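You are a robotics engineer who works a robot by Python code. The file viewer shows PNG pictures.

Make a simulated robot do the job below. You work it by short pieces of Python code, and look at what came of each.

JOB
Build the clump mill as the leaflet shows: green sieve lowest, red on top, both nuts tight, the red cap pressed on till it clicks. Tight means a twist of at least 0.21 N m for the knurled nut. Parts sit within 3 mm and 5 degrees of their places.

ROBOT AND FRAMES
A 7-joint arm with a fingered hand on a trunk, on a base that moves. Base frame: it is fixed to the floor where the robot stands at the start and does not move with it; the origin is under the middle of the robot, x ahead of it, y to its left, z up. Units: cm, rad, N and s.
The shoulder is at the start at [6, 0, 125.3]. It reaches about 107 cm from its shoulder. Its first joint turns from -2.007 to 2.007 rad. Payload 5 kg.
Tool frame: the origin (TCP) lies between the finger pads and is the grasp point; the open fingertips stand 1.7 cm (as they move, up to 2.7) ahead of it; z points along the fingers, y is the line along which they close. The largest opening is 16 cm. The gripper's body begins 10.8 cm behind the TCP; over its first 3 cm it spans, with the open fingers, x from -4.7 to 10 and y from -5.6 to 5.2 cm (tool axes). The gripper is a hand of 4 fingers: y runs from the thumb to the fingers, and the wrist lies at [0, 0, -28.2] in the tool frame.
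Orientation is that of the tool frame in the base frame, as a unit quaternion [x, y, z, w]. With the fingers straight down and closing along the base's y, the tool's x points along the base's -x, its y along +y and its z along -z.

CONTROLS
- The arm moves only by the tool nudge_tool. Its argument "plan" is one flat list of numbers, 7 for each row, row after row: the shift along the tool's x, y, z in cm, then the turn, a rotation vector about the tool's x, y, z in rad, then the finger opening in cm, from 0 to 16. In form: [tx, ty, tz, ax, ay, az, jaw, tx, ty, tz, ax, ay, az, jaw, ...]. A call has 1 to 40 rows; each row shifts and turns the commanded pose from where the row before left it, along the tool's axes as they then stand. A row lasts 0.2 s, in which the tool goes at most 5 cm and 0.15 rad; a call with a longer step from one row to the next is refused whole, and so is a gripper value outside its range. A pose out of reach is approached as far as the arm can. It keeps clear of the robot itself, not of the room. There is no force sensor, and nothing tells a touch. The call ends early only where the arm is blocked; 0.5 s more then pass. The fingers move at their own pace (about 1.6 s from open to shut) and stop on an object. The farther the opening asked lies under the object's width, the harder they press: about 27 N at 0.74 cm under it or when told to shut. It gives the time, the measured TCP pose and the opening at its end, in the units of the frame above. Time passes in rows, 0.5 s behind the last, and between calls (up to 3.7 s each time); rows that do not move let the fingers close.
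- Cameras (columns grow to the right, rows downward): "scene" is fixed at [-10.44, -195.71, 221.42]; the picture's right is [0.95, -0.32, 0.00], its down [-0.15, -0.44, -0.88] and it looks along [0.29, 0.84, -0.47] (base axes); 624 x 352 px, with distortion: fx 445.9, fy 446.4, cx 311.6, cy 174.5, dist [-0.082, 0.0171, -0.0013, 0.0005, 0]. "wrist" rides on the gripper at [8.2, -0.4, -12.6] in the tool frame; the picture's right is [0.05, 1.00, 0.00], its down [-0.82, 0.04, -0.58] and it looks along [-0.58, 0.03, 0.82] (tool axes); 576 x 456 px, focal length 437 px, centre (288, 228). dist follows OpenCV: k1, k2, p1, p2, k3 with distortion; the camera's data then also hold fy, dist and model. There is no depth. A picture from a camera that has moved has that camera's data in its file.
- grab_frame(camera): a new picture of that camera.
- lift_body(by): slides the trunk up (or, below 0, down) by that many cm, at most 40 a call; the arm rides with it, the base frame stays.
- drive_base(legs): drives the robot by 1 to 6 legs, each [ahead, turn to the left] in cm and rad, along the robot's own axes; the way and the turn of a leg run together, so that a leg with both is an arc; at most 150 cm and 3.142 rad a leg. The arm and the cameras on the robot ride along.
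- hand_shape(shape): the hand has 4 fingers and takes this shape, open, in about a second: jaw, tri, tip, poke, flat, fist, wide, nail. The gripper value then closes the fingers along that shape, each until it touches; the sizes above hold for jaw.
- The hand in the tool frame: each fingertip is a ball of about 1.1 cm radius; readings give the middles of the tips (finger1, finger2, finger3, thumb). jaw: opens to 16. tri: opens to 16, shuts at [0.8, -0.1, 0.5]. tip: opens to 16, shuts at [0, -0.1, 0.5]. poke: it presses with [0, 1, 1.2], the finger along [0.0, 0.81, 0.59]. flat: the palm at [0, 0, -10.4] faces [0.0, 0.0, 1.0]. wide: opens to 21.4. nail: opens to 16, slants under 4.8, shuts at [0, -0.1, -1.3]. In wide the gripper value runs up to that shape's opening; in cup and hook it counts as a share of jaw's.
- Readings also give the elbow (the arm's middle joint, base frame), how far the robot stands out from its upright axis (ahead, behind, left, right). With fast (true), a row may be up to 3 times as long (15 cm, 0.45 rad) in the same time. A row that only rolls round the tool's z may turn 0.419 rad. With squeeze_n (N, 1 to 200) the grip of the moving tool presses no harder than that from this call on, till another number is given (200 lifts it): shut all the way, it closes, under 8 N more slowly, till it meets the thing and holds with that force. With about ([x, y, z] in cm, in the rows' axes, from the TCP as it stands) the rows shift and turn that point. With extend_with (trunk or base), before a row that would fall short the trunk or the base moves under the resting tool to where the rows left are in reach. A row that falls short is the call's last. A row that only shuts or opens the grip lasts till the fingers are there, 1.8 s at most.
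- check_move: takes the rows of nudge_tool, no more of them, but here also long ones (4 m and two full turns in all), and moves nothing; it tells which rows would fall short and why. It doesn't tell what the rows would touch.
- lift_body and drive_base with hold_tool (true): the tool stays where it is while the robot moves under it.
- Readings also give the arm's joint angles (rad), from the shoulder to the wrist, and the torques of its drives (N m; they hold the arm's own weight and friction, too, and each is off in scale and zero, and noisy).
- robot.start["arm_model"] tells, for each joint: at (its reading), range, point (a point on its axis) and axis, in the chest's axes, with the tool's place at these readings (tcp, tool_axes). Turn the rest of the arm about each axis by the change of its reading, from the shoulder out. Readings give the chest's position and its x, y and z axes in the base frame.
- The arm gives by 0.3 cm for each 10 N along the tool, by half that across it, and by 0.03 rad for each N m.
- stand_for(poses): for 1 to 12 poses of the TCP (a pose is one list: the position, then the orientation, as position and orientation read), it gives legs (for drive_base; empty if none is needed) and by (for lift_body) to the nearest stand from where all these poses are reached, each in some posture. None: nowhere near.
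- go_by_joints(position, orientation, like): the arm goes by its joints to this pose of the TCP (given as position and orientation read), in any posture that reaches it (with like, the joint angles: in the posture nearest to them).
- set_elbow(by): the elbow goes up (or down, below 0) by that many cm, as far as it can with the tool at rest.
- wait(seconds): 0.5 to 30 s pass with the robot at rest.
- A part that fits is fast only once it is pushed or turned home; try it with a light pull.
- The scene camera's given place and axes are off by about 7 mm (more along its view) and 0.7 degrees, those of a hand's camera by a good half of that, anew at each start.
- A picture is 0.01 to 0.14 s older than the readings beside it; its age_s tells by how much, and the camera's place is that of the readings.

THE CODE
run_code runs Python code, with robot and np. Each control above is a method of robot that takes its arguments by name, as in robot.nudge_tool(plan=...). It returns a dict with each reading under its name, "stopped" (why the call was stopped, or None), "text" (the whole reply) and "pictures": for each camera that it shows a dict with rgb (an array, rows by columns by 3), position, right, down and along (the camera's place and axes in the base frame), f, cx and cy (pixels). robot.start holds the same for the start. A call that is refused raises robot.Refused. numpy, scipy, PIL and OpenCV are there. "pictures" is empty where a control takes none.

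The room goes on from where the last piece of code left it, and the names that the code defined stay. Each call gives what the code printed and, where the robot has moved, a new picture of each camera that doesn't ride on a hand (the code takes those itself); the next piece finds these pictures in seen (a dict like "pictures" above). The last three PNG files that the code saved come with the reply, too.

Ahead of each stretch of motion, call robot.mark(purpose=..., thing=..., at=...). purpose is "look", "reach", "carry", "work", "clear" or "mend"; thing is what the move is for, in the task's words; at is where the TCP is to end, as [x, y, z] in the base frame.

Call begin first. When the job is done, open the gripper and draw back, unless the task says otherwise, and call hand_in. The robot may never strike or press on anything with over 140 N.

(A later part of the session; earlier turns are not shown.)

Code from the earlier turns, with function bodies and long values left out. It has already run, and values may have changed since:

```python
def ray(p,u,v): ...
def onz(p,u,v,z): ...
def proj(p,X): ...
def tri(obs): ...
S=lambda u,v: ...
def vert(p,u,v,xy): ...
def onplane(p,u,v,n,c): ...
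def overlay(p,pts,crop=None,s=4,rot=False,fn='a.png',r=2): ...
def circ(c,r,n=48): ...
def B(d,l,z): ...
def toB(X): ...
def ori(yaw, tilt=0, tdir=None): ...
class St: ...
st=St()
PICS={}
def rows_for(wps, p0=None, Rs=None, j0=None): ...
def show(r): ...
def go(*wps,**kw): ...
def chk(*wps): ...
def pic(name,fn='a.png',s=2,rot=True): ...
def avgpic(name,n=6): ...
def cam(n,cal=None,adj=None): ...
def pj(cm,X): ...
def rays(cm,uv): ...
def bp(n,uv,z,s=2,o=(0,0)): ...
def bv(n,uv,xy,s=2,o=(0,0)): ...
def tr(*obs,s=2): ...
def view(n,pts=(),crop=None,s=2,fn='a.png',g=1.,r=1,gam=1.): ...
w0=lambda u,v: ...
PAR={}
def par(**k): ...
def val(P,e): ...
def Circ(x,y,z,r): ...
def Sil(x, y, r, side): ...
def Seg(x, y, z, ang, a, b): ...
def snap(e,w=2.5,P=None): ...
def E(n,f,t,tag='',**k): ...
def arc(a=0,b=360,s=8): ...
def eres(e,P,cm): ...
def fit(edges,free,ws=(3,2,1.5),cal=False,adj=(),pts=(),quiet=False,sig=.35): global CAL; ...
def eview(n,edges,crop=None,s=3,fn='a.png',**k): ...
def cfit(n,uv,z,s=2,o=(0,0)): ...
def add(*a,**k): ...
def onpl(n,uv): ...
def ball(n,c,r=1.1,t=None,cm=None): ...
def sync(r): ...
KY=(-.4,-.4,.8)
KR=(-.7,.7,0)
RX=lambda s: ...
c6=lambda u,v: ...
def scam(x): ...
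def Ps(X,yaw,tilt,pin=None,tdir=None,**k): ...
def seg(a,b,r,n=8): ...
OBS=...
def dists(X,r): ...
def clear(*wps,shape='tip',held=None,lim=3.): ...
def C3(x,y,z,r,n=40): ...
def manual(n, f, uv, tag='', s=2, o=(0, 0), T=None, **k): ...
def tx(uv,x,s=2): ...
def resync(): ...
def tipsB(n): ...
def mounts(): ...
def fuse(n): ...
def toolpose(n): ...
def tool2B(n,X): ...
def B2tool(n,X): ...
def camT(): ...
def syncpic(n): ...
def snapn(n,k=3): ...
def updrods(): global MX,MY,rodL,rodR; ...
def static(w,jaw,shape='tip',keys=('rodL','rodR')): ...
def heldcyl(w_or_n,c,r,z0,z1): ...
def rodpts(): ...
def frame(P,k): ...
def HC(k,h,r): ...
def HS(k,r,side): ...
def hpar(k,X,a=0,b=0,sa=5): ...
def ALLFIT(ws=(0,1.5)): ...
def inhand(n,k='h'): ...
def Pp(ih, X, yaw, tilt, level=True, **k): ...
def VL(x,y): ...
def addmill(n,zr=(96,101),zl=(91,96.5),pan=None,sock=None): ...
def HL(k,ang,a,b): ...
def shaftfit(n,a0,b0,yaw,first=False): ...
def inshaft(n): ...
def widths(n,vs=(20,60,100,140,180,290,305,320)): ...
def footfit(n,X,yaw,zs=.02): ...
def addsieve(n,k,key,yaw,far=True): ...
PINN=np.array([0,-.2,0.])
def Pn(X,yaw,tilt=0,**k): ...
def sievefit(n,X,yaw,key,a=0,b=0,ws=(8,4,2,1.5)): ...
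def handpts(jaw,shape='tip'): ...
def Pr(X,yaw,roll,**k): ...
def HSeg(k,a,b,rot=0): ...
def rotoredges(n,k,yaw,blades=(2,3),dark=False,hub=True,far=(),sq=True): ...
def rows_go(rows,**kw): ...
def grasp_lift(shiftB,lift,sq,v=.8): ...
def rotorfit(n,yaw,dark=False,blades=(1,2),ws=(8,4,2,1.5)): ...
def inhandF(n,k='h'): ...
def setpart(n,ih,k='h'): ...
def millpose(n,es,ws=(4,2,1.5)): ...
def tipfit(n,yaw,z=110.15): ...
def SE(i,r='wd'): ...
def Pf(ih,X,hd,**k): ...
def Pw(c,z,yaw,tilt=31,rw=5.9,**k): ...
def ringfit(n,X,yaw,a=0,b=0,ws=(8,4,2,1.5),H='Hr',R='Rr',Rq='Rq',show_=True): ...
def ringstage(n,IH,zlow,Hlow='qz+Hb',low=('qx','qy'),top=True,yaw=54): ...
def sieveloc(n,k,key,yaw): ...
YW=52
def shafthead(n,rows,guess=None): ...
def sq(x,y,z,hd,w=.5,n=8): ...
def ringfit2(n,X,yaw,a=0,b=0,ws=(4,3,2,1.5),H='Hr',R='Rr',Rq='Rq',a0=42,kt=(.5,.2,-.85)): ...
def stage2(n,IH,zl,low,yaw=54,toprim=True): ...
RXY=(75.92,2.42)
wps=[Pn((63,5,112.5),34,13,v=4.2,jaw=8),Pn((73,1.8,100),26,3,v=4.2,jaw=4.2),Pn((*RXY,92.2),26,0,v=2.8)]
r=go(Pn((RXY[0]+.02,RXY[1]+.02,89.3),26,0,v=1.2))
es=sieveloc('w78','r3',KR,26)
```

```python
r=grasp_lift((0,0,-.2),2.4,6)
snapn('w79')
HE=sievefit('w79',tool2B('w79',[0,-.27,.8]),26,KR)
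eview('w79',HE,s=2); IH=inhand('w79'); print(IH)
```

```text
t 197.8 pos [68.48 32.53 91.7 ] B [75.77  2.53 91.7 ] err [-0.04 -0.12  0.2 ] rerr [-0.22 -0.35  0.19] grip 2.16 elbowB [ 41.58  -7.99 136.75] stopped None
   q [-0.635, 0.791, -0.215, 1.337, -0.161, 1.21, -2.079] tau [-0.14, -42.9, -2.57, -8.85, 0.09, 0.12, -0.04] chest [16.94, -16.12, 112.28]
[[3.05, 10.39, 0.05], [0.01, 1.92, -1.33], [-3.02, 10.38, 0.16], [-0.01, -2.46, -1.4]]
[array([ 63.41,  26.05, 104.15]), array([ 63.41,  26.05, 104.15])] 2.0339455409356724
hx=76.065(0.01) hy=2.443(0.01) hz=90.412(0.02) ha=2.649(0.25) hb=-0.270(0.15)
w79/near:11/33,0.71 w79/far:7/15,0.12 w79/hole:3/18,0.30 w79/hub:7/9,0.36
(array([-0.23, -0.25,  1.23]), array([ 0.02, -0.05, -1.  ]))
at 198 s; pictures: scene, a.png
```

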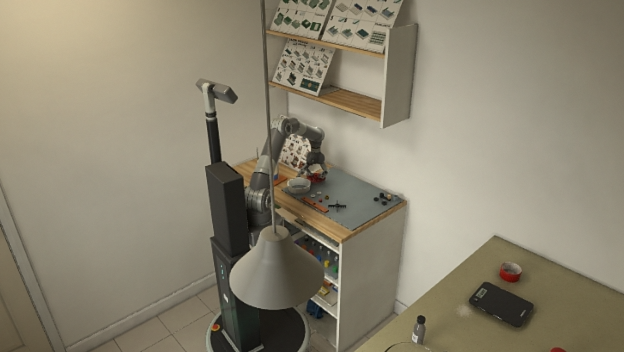

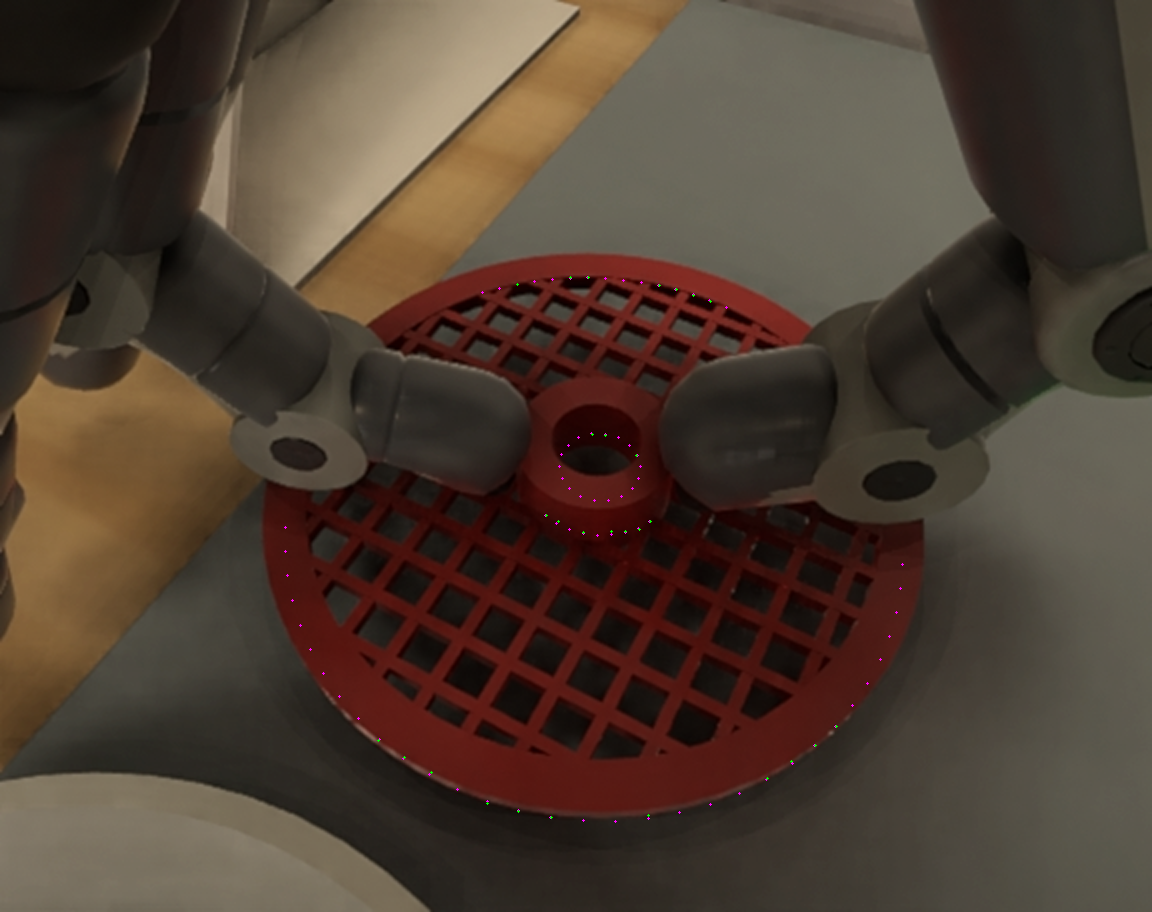

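```python
HE=sievefit('w79',tool2B('w79',[-.05,-.22,.15]),26,KR)
eview('w79',HE,s=2); IH=inhand('w79'); print(IH)
```

```text
hx=75.882(0.00) hy=2.404(0.00) hz=91.469(0.01) ha=0.754(0.12) hb=0.812(0.08)
w79/near:33/33,0.58 w79/far:15/15,0.03 w79/hole:18/18,0.56 w79/hub:9/9,0.20
(array([-0.05, -0.21,  0.17]), array([-0.01, -0.03, -1.  ]))
at 198 s; pictures: a.png
```

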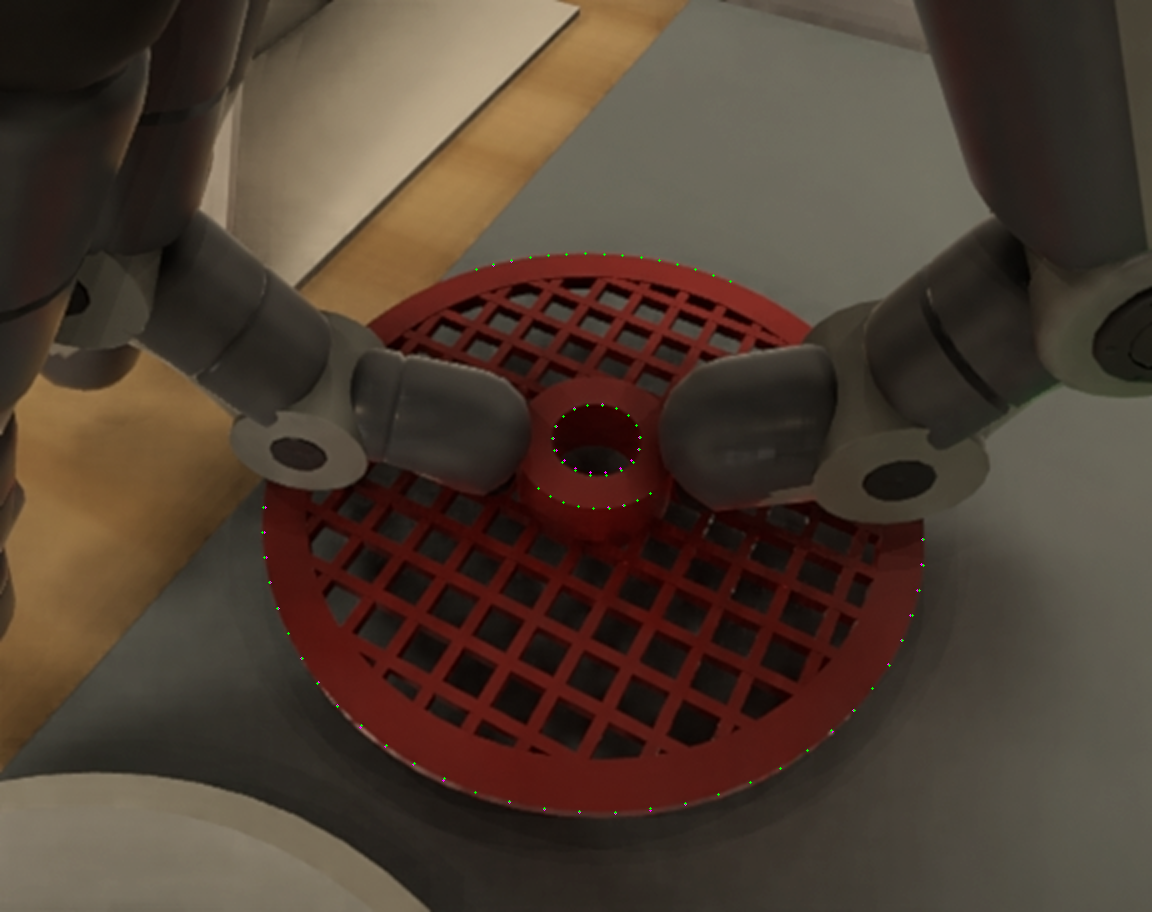

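```python
IH=(np.array([-.03,-.21,.2]),IH[1]); OBS.pop('red',None); OBS.pop('redhub',None)
X=tool2B('w79',IH[0]); HP=heldcyl('w79',X[:2],5.85,X[2],X[2]+.2)
TX,TY=57.18,26.15
wps=[Pp(IH,(73.5,2.2,99),28,0,v=3.3),Pp(IH,(64,11,111.3),42,0,v=4),Pp(IH,(TX+.05,TY+.15,111.2),YW,0,v=3.2)]
clear(*wps,shape='nailheld',held=HP)
```

```text
13 rows, reach 69.8 {'rodR': (1.8, 5), 'hopper': (1.9, 0), 'shaft': (0.2, 8), 'shelf': (2.1, 3), 'held-hopper': (1.3, 0), 'held-shaft': (1.0, 10)} every row is in reach
at 198 s; pictures: scene
```

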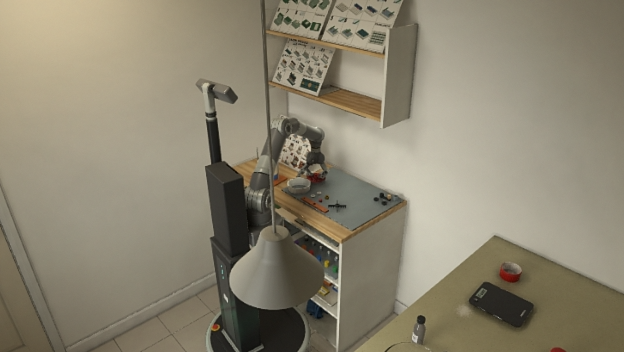

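```python
wps=[Pp(IH,(74,2.2,96.5),27,0,v=3),Pp(IH,(66,3,104),34,0,v=4),Pp(IH,(60.5,11,113.5),44,0,v=4),Pp(IH,(TX+.3,TY-1.5,112.6),YW,0,v=3.8),Pp(IH,(TX+.05,TY+.15,111.0),YW,0,v=1.6)]
clear(*wps,shape='nailheld',held=HP)
robot.mark(purpose='carry',thing='red sieve',at=[float(x) for x in Pp(IH,(TX,TY,99.95),YW,0)['p']])
```

```text
14 rows, reach 69.7 {'rodR': (1.0, 6), 'hopper': (1.8, 0), 'shaft': (1.6, 13), 'held-hopper': (0.9, 0), 'held-shaft': (0.8, 13)} every row is in reach
at 198 s; pictures: scene
```

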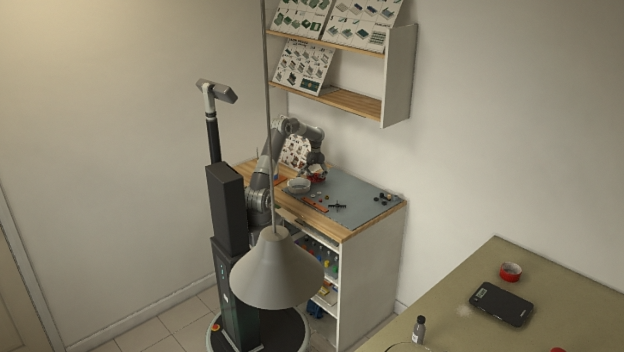

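```python
wps=[Pp(IH,(75.2,2.2,96.5),27,0,v=3),Pp(IH,(66.5,1.5,105),33,0,v=4),Pp(IH,(61,8.5,113.5),42,0,v=4),Pp(IH,(TX+.3,TY-1.5,112.6),YW,0,v=3.8),Pp(IH,(TX+.05,TY+.15,111.0),YW,0,v=1.6)]
clear(*wps,shape='nailheld',held=HP)
r=go(*wps)
snapn('w80')
X=tool2B('w80',IH[0]); z=toolpose('w80')[1]@IH[1]
HE=sievefit('w80',X,52,KR,*np.degrees([-z[1],z[0]]),ws=(4,2,1.5)); print(inhand('w80'),X)
view('w80',[C3('u2x','u2y','u2z+Hr','Rr',90),rodpts(),np.concatenate([SE(i)(PAR,np.arange(103,108.7,.3),None) for i in range(4)])],s=2,fn='a.png')
```

```text
14 rows, reach 69.7 {'rodR': (2.4, 6), 'hopper': (2.2, 0), 'shaft': (1.6, 13), 'held-hopper': (1.4, 0), 'held-shaft': (0.8, 13)} every row is in reach

t 201.1 pos [ 41.58  46.67 111.37] B [ 56.74  26.22 111.37] err [-0.2  -0.29  0.18] rerr [-0.01 -0.3   0.12] grip 1.96 elbowB [ 29.81  -2.78 142.57] stopped None
   q [-1.033, 0.576, -0.08, 1.178, -0.482, 1.651, -2.126] tau [0.59, -38.96, -0.87, -9.4, 0.15, -0.1, -0.03] chest [16.83, -16.28, 112.34]
[array([ 39.53,  38.58, 123.81]), array([ 39.53,  38.58, 123.81])] 12.445799829434698
hx=56.799(0.00) hy=26.271(0.01) hz=110.563(0.01) ha=8.203(0.14) hb=8.540(0.15)
w80/near:28/33,0.54 w80/far:15/15,0.30 w80/hole:7/18,0.61 w80/hub:1/9,0.13
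(array([-0.09, -0.05,  0.77]), array([ 0.01, -0.23, -0.97])) [ 56.87  26.13 111.14]
at 201 s; pictures: scene, a.png
```

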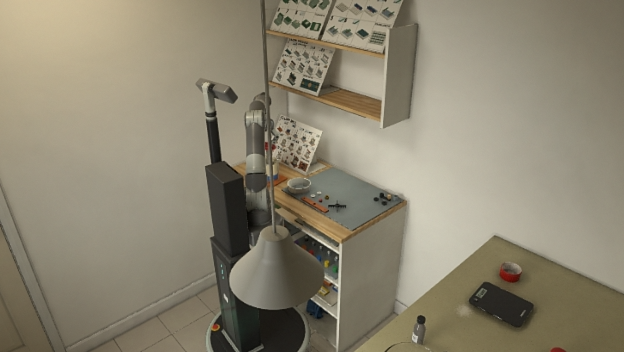

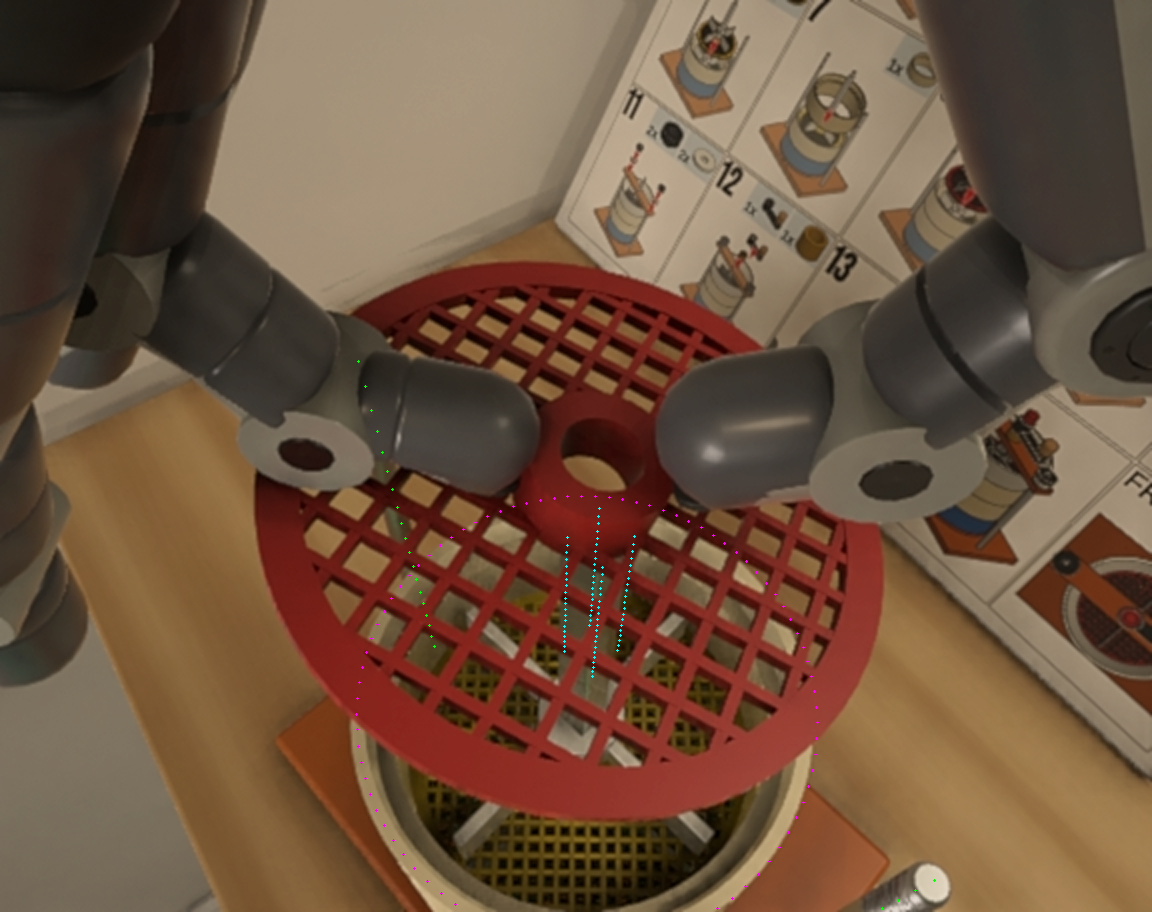

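```python
snapn('w81')
X=np.array([PAR['hx'],PAR['hy'],PAR['hz']])
fr=hpar('h',X,PAR['ha'],PAR['hb'],sa=15); n='w81'; yaw=52
HE=[E(n,HC('h','ts*.8','Rs'),arc(yaw+85,yaw+265,5),'near',key=KR),E(n,HC('h','ts','Rs'),arc(yaw-28,yaw+38,4),'far',key=KR),E(n,HC('h','Hh','rh'),arc(yaw-70,yaw+70,14),'hole',key=(.5,.6,.5),thr=1.),E(n,HC('h','Hh','rh'),arc(yaw+150,yaw+210,14),'holen',key=(0,-.7,-.7),thr=1.),E(n,HC('h',0,'rh'),arc(yaw-40,yaw+40,10),'holeb',key=(0,-.7,-.7),thr=1.)]
fit(HE,fr,ws=(5,3,2,1.5)); eview(n,HE,crop=(110,110,460,430),s=3,gam=.7); IH=inhand(n); print(IH,st.r['fingertips'])
print(np.abs(PICS['w81']['img'].astype(float)-PICS['w80']['img']).mean())
```

```text
[array([ 39.53,  38.58, 123.81]), array([ 39.53,  38.58, 123.81])] 0.8461549199967512
hx=56.783(0.01) hy=26.224(0.01) hz=110.691(0.01) ha=7.435(0.09) hb=8.956(0.13)
w81/near:34/37,0.60 w81/far:17/17,0.18 w81/hole:9/11,1.67 w81/holen:5/5,0.09 w81/holeb:0/9,0.00
(array([-0.05, -0.07,  0.64]), array([-0.  , -0.23, -0.97])) [[2.99, 9.43, 0.58], [-0.05, 1.77, -1.16], [-3.05, 10.51, 0.07], [0.03, -2.38, -1.42]]
0.6922083130279402
at 201 s; pictures: a.png
```

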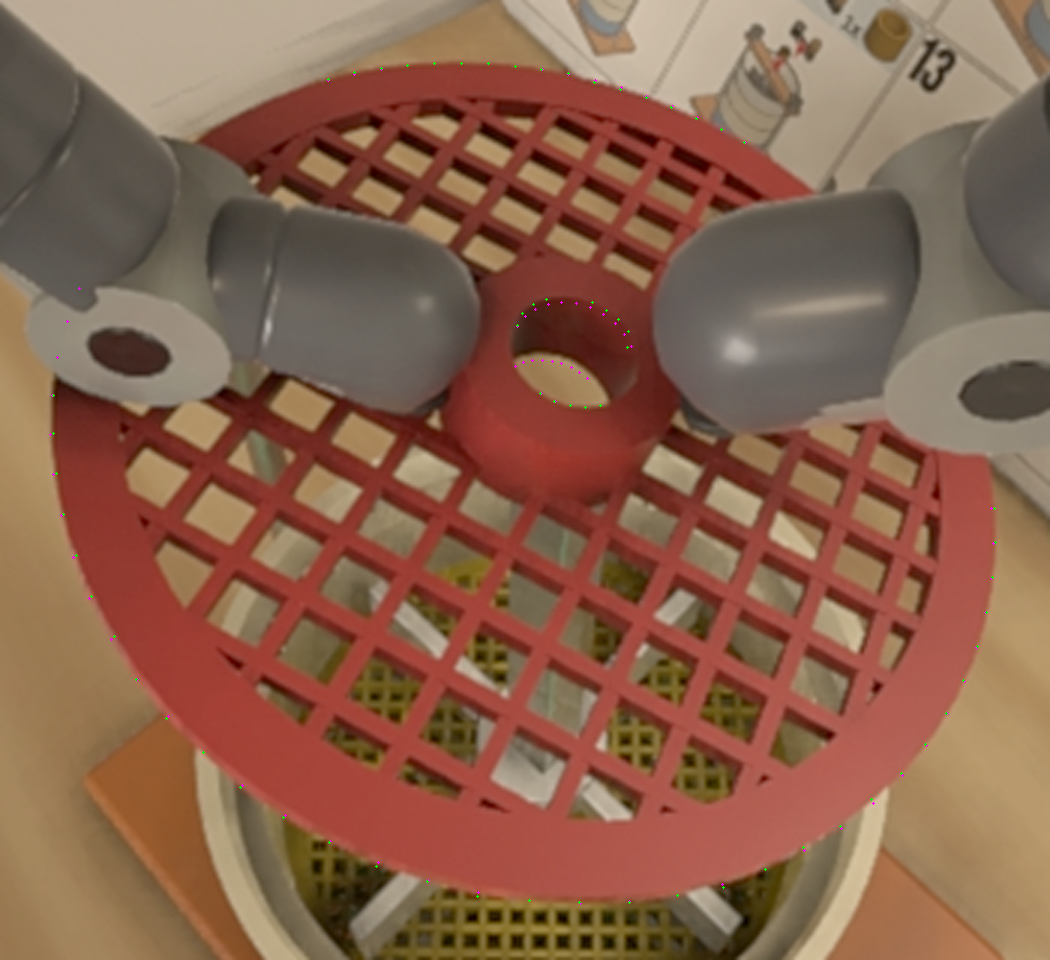

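```python
IH=(np.array([-.04,-.09,.62]),IH[1])
for z in(110.6,107,104,101.5,100.8,100.2):
    w=Pp(IH,(TX,TY,z),YW,0); print(z,toB(w['p']),static(w,2.2,'nailheld',keys=('rodL','rodR','shaft','pan')),static(w,3.4,'nail',keys=('rodL','rodR','shaft','pan')))
w=Pp(IH,(TX+.12,TY+.15,110.6),YW,0,w=.06); clear(w,shape='nailheld')
```

```text
110.6 [ 56.97  26.26 111.18] {'rodL': 3.09, 'rodR': 7.88, 'shaft': 1.48, 'pan': 7.7} {'rodL': 5.67, 'rodR': 7.71, 'shaft': 1.87, 'pan': 9.88}
107 [ 56.97  26.26 107.58] {'rodL': 2.72, 'rodR': 5.55, 'shaft': 0.07, 'pan': 4.61} {'rodL': 4.31, 'rodR': 5.3, 'shaft': 0.6, 'pan': 6.47}
104 [ 56.97  26.26 104.58] {'rodL': 2.2, 'rodR': 4.5, 'shaft': 0.07, 'pan': 2.77} {'rodL': 3.24, 'rodR': 4.32, 'shaft': 0.6, 'pan': 3.47}
101.5 [ 56.97  26.26 102.08] {'rodL': 1.82, 'rodR': 4.26, 'shaft': 0.07, 'pan': 1.11} {'rodL': 2.45, 'rodR': 4.14, 'shaft': 0.6, 'pan': 0.97}
100.8 [ 56.97  26.26 101.38] {'rodL': 1.74, 'rodR': 4.21, 'shaft': 0.07, 'pan': 0.41} {'rodL': 2.26, 'rodR': 4.11, 'shaft': 0.6, 'pan': 0.27}
100.2 [ 56.97  26.26 100.78] {'rodL': 1.68, 'rodR': 4.13, 'shaft': 0.07, 'pan': -0.19} {'rodL': 2.09, 'rodR': 4.05, 'shaft': 0.6, 'pan': -0.33}
4 rows, reach 69.7 {'shaft': (1.4, 3)} every row is in reach
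at 201 s; pictures: scene
```

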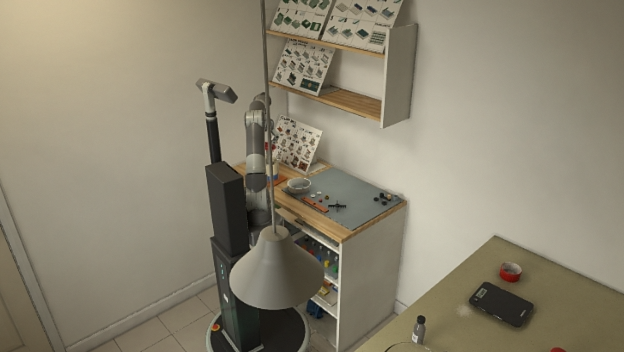

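```python
r=go(w)
def redfit(n,yaw=52,ws=(5,3,2,1.5)):
    t,Rt=toolpose(n); z=Rt@IH[1]; fr=hpar('h',t+Rt@IH[0],*np.degrees([-z[1],z[0]]),sa=10)
    HE=[E(n,HC('h','ts*.8','Rs'),arc(yaw+85,yaw+265,5),'near',key=KR),E(n,HC('h','ts','Rs'),arc(yaw-28,yaw+38,4),'far',key=KR)]
    fit(HE,fr,ws=ws); return HE
snapn('w82'); HE=redfit('w82'); print(inhand('w82'),tool2B('w82',IH[0]))
view('w82',[C3('u2x','u2y','u2z+Hr','Rr',90),rodpts(),np.concatenate([SE(i)(PAR,np.arange(103,108.7,.3),None) for i in range(4)]),C3(TX,TY,110.1,.36,16)],s=2,fn='a.png')
```

```text
t 202.4 pos [ 41.77  46.87 111.41] B [ 56.99  26.33 111.41] err [-0.06 -0.11  0.23] rerr [ 0.17 -0.4   0.21] grip 1.81 elbowB [ 27.92  -1.12 142.55] stopped None
   q [-1.155, 0.586, -0.134, 1.18, -0.663, 1.649, -2.016] tau [0.43, -38.65, -1.74, -9.46, -0.55, -0.13, -0.03] chest [16.82, -16.26, 112.34]
[array([ 37.22,  39.43, 123.61]), array([ 37.22,  39.43, 123.61])] 13.268552783869396
hx=57.151(0.01) hy=26.244(0.01) hz=110.649(0.01) ha=0.126(0.13) hb=-0.574(0.16)
w82/near:34/37,0.56 w82/far:17/17,0.35
(array([-0.05, -0.06,  0.75]), array([ 0.  , -0.23, -0.97])) [ 57.14  26.23 110.78]
at 202 s; pictures: scene, a.png
```

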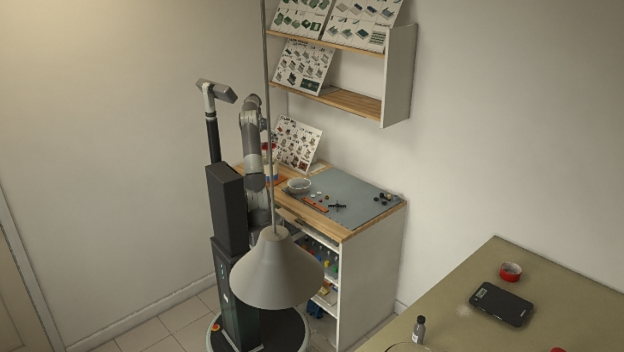

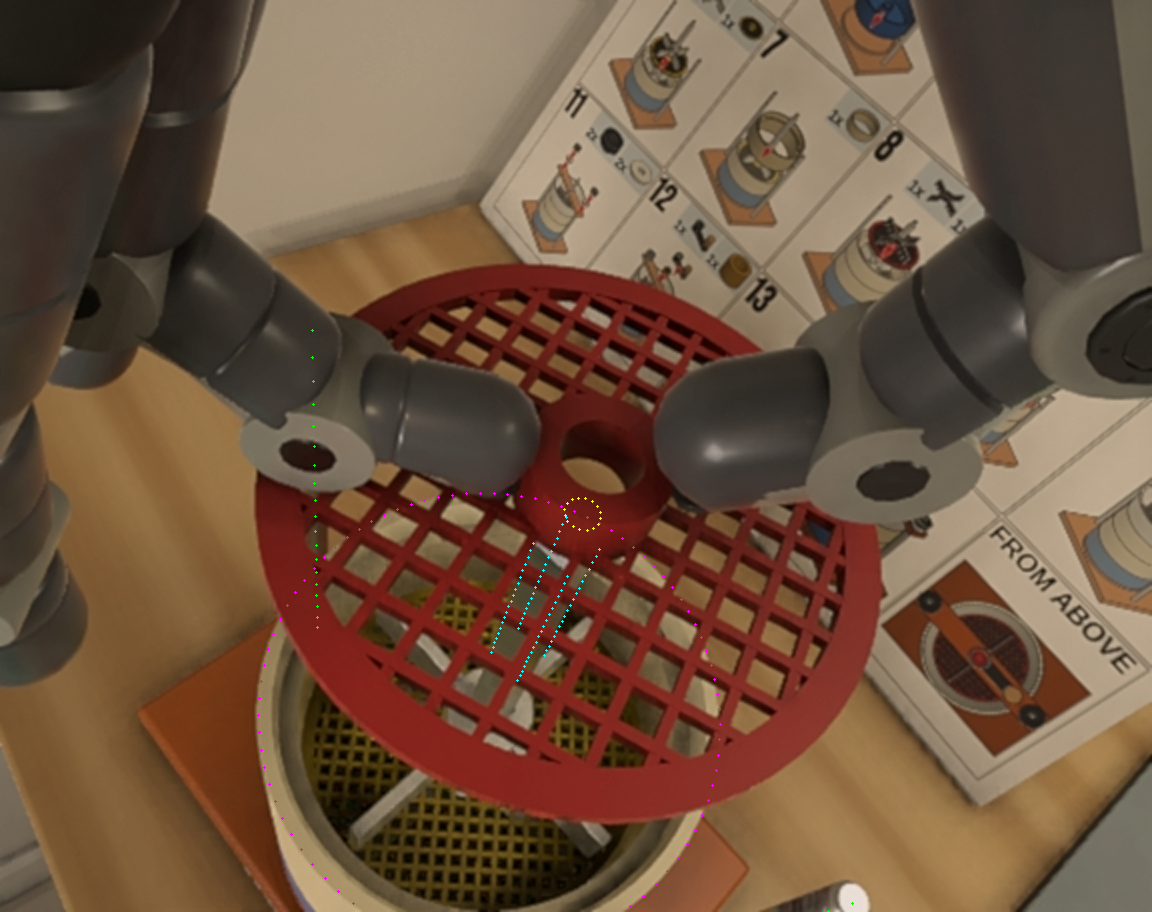

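```python
IH=inhand('w82')
r=go(dict(p=st.p+B(.02,-.05,-1.45),v=.45))
snapn('w83'); HE=redfit('w83'); print(inhand('w83'),tool2B('w83',IH[0]))
view('w83',[C3('u2x','u2y','u2z+Hr','Rr',90),rodpts()],crop=(130,110,450,430),s=3,fn='a.png',gam=.8)
```

```text
t 203.5 pos [ 41.79  46.72 109.9 ] B [ 56.95  26.18 109.9 ] err [-0.07 -0.23  0.17] rerr [ 0.17 -0.4   0.21] grip 1.81 elbowB [ 27.7   -1.11 142.55] stopped None
   q [-1.171, 0.59, -0.161, 1.216, -0.63, 1.602, -1.998] tau [0.68, -38.22, -1.63, -9.15, -0.3, -0.29, -0.01] chest [16.82, -16.27, 112.3]
[array([ 37.34,  39.2 , 122.01]), array([ 37.34,  39.2 , 122.01])] 1.118119009909032
hx=57.149(0.01) hy=26.035(0.01) hz=109.089(0.01) ha=0.337(0.12) hb=-0.304(0.14)
w83/near:31/37,0.53 w83/far:17/17,0.18
(array([-0.06, -0.07,  0.76]), array([ 0.  , -0.24, -0.97])) [ 57.14  26.04 109.09]
at 204 s; pictures: scene, a.png
```

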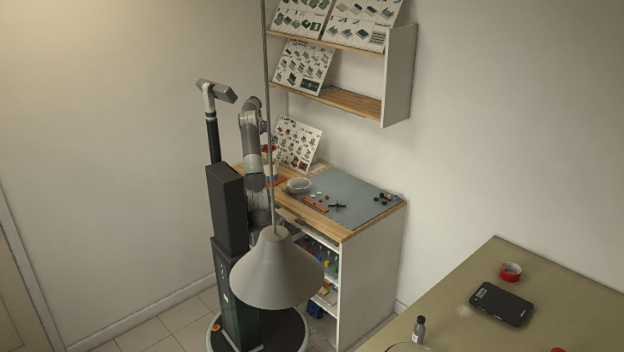

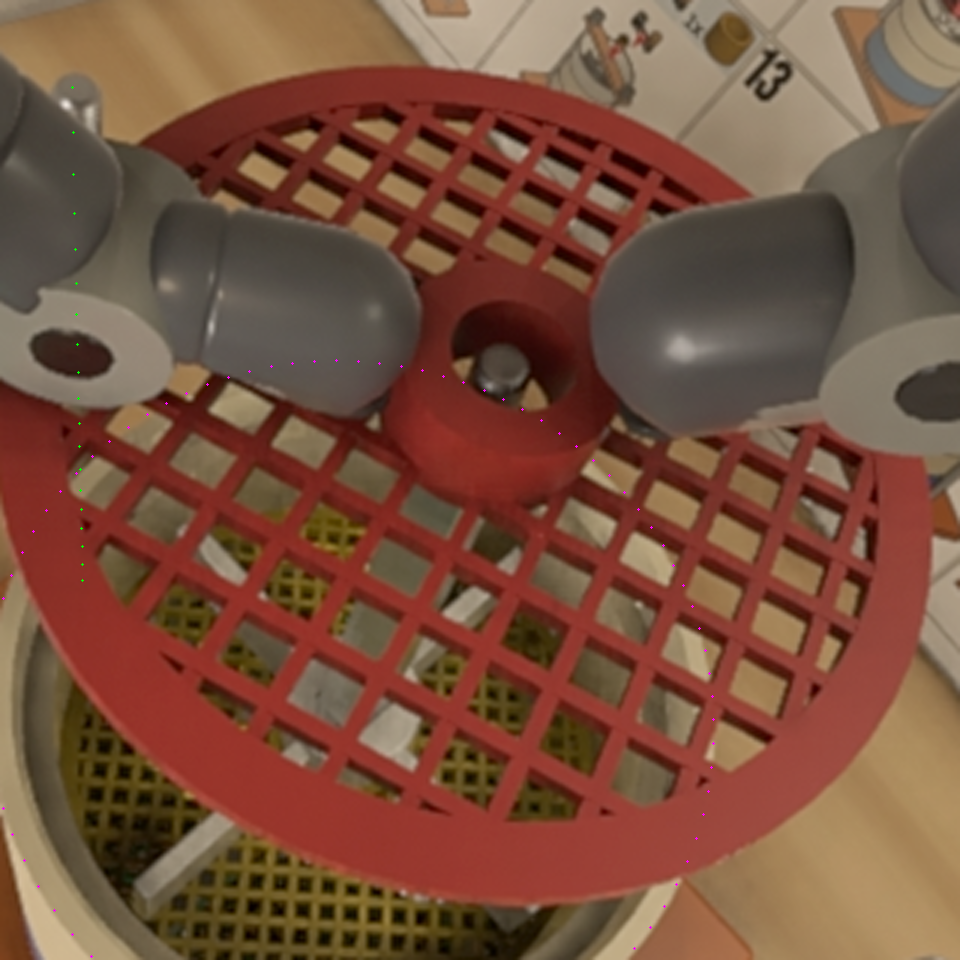

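```python
r=go(dict(p=st.p+B(0,.08,-1.4),v=.35))
snapn('w84'); HE=redfit('w84'); print(inhand('w84'),tool2B('w84',IH[0]))
view('w84',[C3('u2x','u2y','u2z+Hr','Rr',90),rodpts()],crop=(130,110,450,430),s=3,fn='a.png',gam=.8)
```

```text
t 205.0 pos [ 41.79  46.8  108.49] B [ 56.99  26.25 108.49] err [-0.04 -0.22  0.16] rerr [ 0.17 -0.4   0.21] grip 1.81 elbowB [ 27.9   -0.63 141.82] stopped None
   q [-1.168, 0.6, -0.154, 1.234, -0.618, 1.566, -1.976] tau [-0.4, -39.63, -1.37, -8.67, -0.3, -0.28, -0.01] chest [16.83, -16.26, 112.3]
[array([ 37.31,  39.44, 120.68]), array([ 37.31,  39.44, 120.68])] 3.9691827586907085
hx=57.198(0.01) hy=26.195(0.00) hz=107.720(0.01) ha=0.278(0.12) hb=-0.359(0.15)
w84/near:31/37,0.56 w84/far:17/17,0.24
(array([-0.06, -0.06,  0.75]), array([ 0.  , -0.23, -0.97])) [ 57.19  26.19 107.72]
at 205 s; pictures: scene, a.png
```

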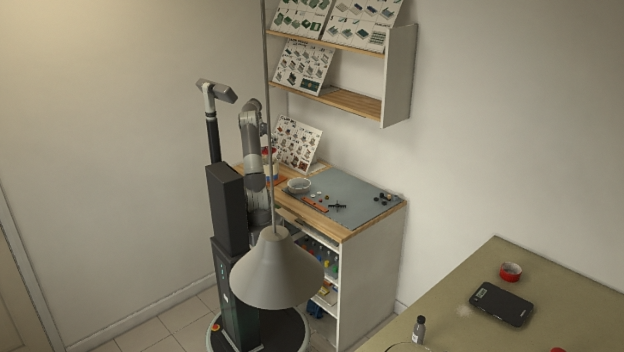

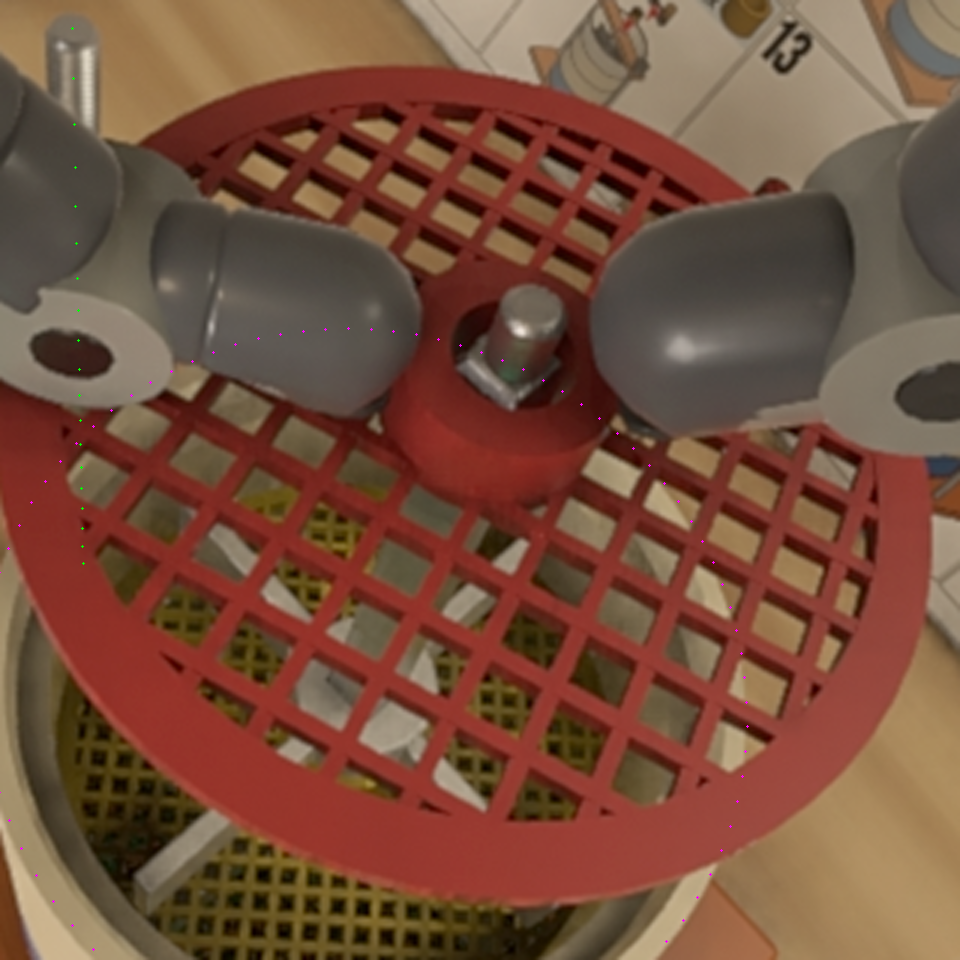

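```python
r=go(dict(p=st.p+B(0,-.02,-7.0),v=1.4))
snapn('w85'); HE=redfit('w85'); print(inhand('w85'),tool2B('w85',IH[0]),r['fingertips'])
view('w85',[C3('u2x','u2y','u2z+Hr','Rr',90),rodpts()],s=2,fn='a.png',gam=.8)
```

```text
t 206.7 pos [ 41.71  46.75 101.47] B [ 56.89  26.24 101.47] err [-0.13 -0.25  0.14] rerr [ 0.1  -0.31  0.2 ] grip 1.81 elbowB [ 28.53   0.17 141.13] stopped None
   q [-1.155, 0.642, -0.127, 1.346, -0.565, 1.375, -1.862] tau [0.25, -40.58, -1.8, -8.75, -0.3, -0.24, -0.02] chest [16.83, -16.27, 112.3]
[array([ 37.27,  39.28, 113.65]), array([ 37.27,  39.28, 113.65])] 6.635079089506172
hx=57.027(0.01) hy=26.067(0.00) hz=100.757(0.01) ha=0.178(0.11) hb=-0.250(0.17)
w85/near:31/37,0.41 w85/far:12/17,0.20
(array([ 0.01, -0.06,  0.68]), array([ 0.  , -0.23, -0.97])) [ 57.08  26.12 100.69] [[2.99, 9.43, 0.58], [-0.05, 1.77, -1.16], [-3.05, 10.51, 0.07], [0.03, -2.38, -1.42]]
at 207 s; pictures: scene, a.png
```

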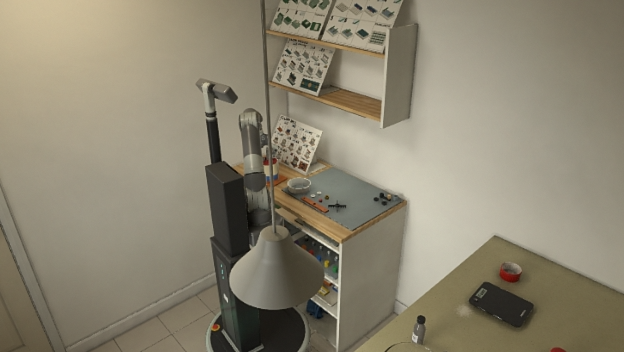

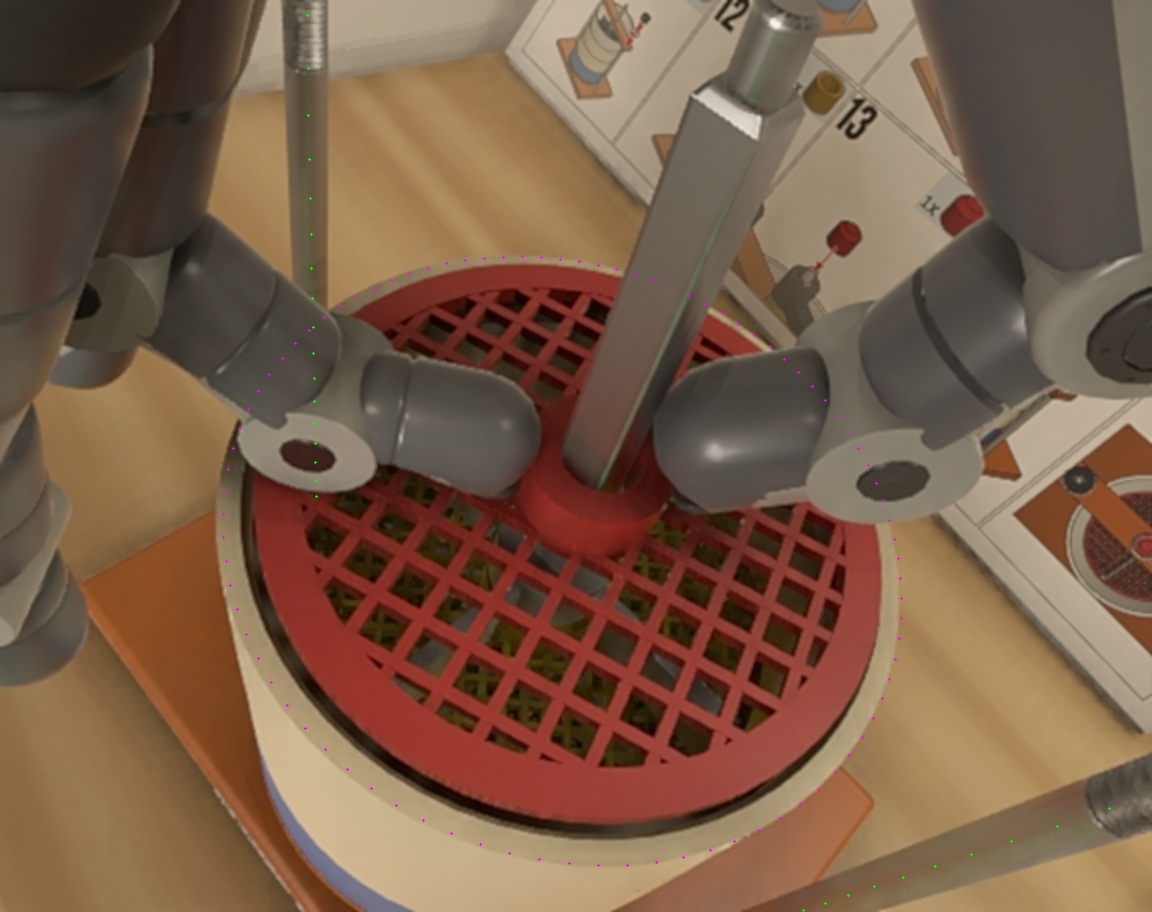

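```python
robot.mark(purpose='clear',thing='red sieve',at=[float(x) for x in st.p])
r=go(dict(jaw=3.3,n=1),dict(n=2))
snapn('w86'); n='w86'
view(n,[C3('u2x','u2y','u2z+Hr','Rr',90),C3('u2x','u2y','u2z+3.22+ts','Rs',90),C3('u2x','u2y','u2z+3.22+Hh','Rh',30)],s=2,fn='a.png',gam=.8)
print(r['fingertips'])
```

```text
t 208.4 pos [ 41.7   46.75 101.5 ] B [ 56.88  26.24 101.5 ] err [-0.14 -0.25  0.17] rerr [ 0.24 -0.49  0.22] grip 3.32 elbowB [ 28.53   0.17 141.13] stopped None
   q [-1.155, 0.642, -0.127, 1.346, -0.565, 1.375, -1.862] tau [-0.07, -39.93, -1.64, -8.73, -0.37, -0.21, 0.0] chest [16.83, -16.26, 112.3]
[array([ 37.27,  39.28, 113.68]), array([ 37.27,  39.28, 113.68])] 0.7998535473521767
[[3.0, 12.39, -1.48], [-0.03, 2.7, -1.18], [-3.08, 12.18, -1.14], [-0.07, -2.99, -1.44]]
at 208 s; pictures: scene, a.png
```

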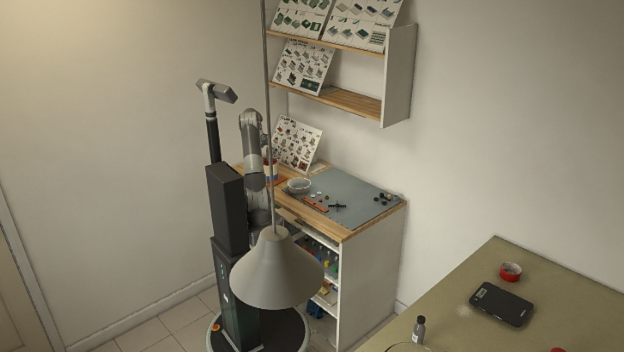

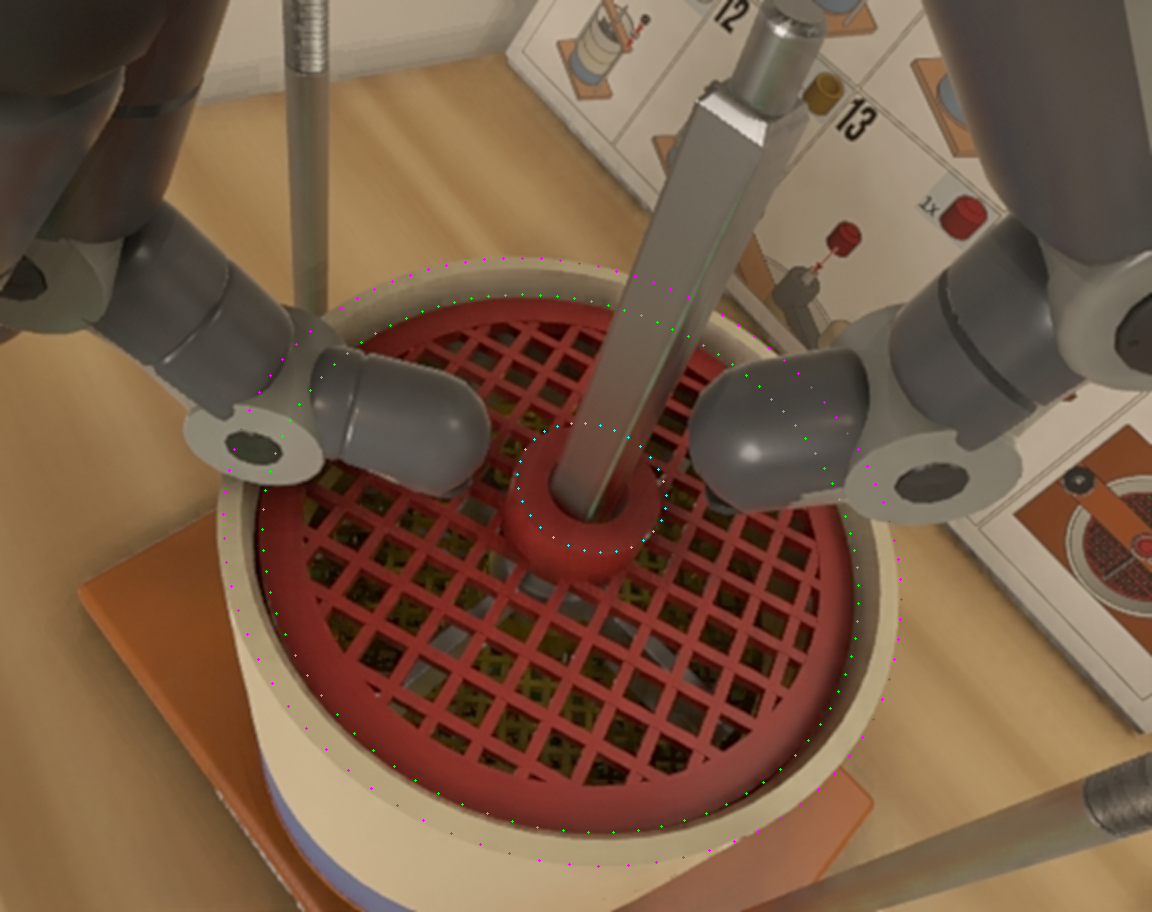

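```python
c=toB(st.p); BK=(64.3,-28.0)
wps=[dict(p=B(c[0],c[1],113.5),v=3.3,blend=.5,jaw=3.8), Pr((60.5,6,112.5),5,1.5,w=.14,v=4.3), Pr((BK[0]-.2,BK[1],98.5),-87,3,w=.14,v=4.3,jaw=4.0), Pr((BK[0]-.25,BK[1],93.3),-90,3,v=2.5)]
clear(*wps,shape='nail')
view('w1',s=2)
```

```text
24 rows, reach 70.0 {'shaft': (0.6, 0)} every row is in reach
at 208 s; pictures: scene, a.png
```

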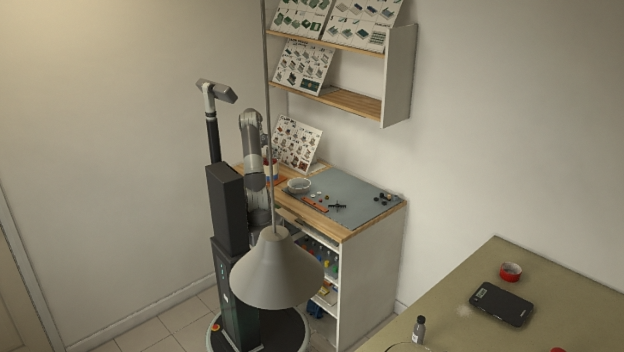

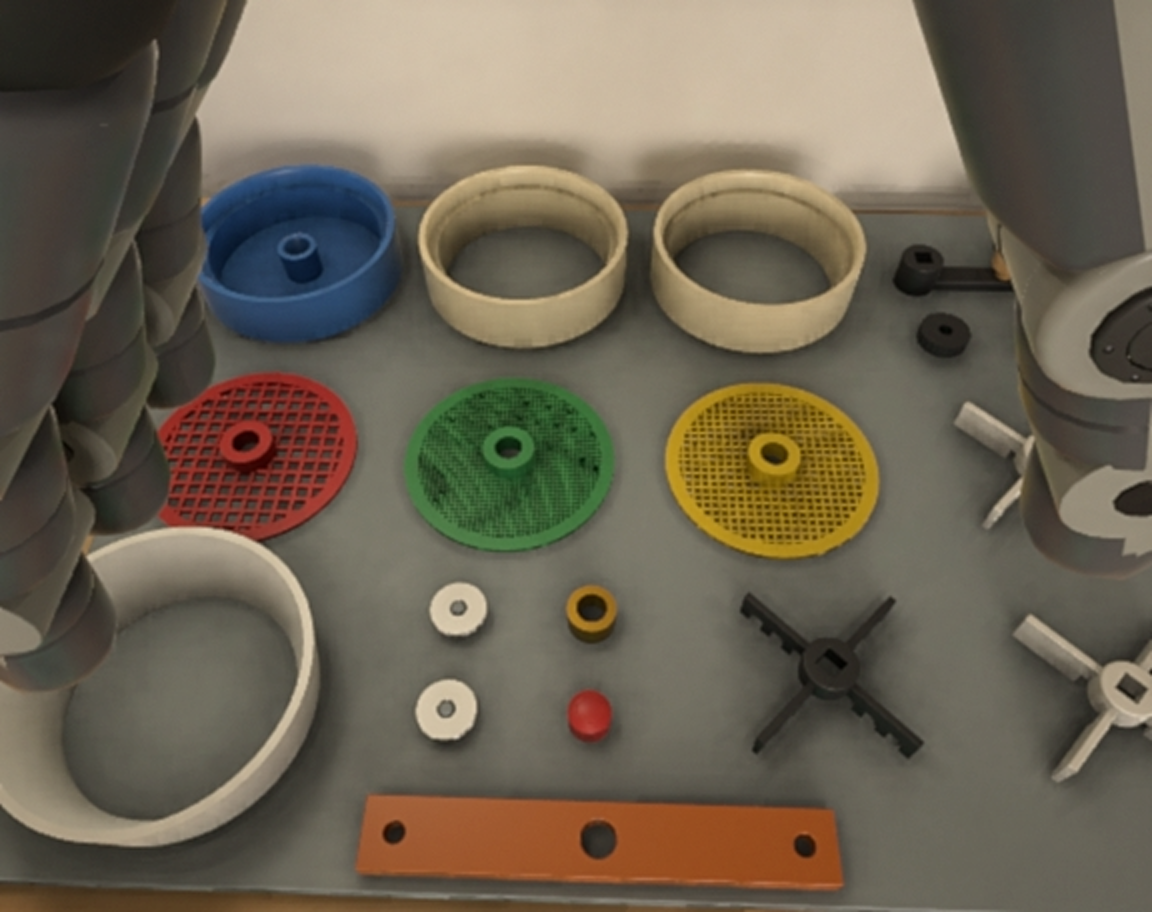

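```python
robot.mark(purpose='reach',thing='black rotor',at=[float(x) for x in B(*BK,89.2)])
r=go(*wps)
snapn('w87')
par(Bx=(BK[0],1),By=(BK[1],1),Bz=(91.09,.3),Ba=(0,.01),Bb=(0,.01),Bw=(45,5))
RE=rotoredges('w87','B',-90,blades=(0,1),far=(2,3),dark=True)
eview('w87',RE,s=2,gam=.6)
```

```text
t 213.8 pos [70.37 -0.12 93.53] B [ 64.49 -28.17  93.53] err [ 0.28 -0.06  0.22] rerr [-0.   -0.23  0.17] grip 3.8 elbowB [ 33.91 -16.26 145.48] stopped None
   q [-0.56, 0.456, -0.679, 1.991, 0.182, 0.901, -0.712] tau [-0.39, -28.33, -4.42, -7.19, 0.27, -0.36, -0.05] chest [16.85, -16.19, 112.35]
[array([ 66.04,   6.71, 106.07]), array([ 66.04,   6.71, 106.07])] 1.0659531859161793
at 214 s; pictures: scene, a.png
```

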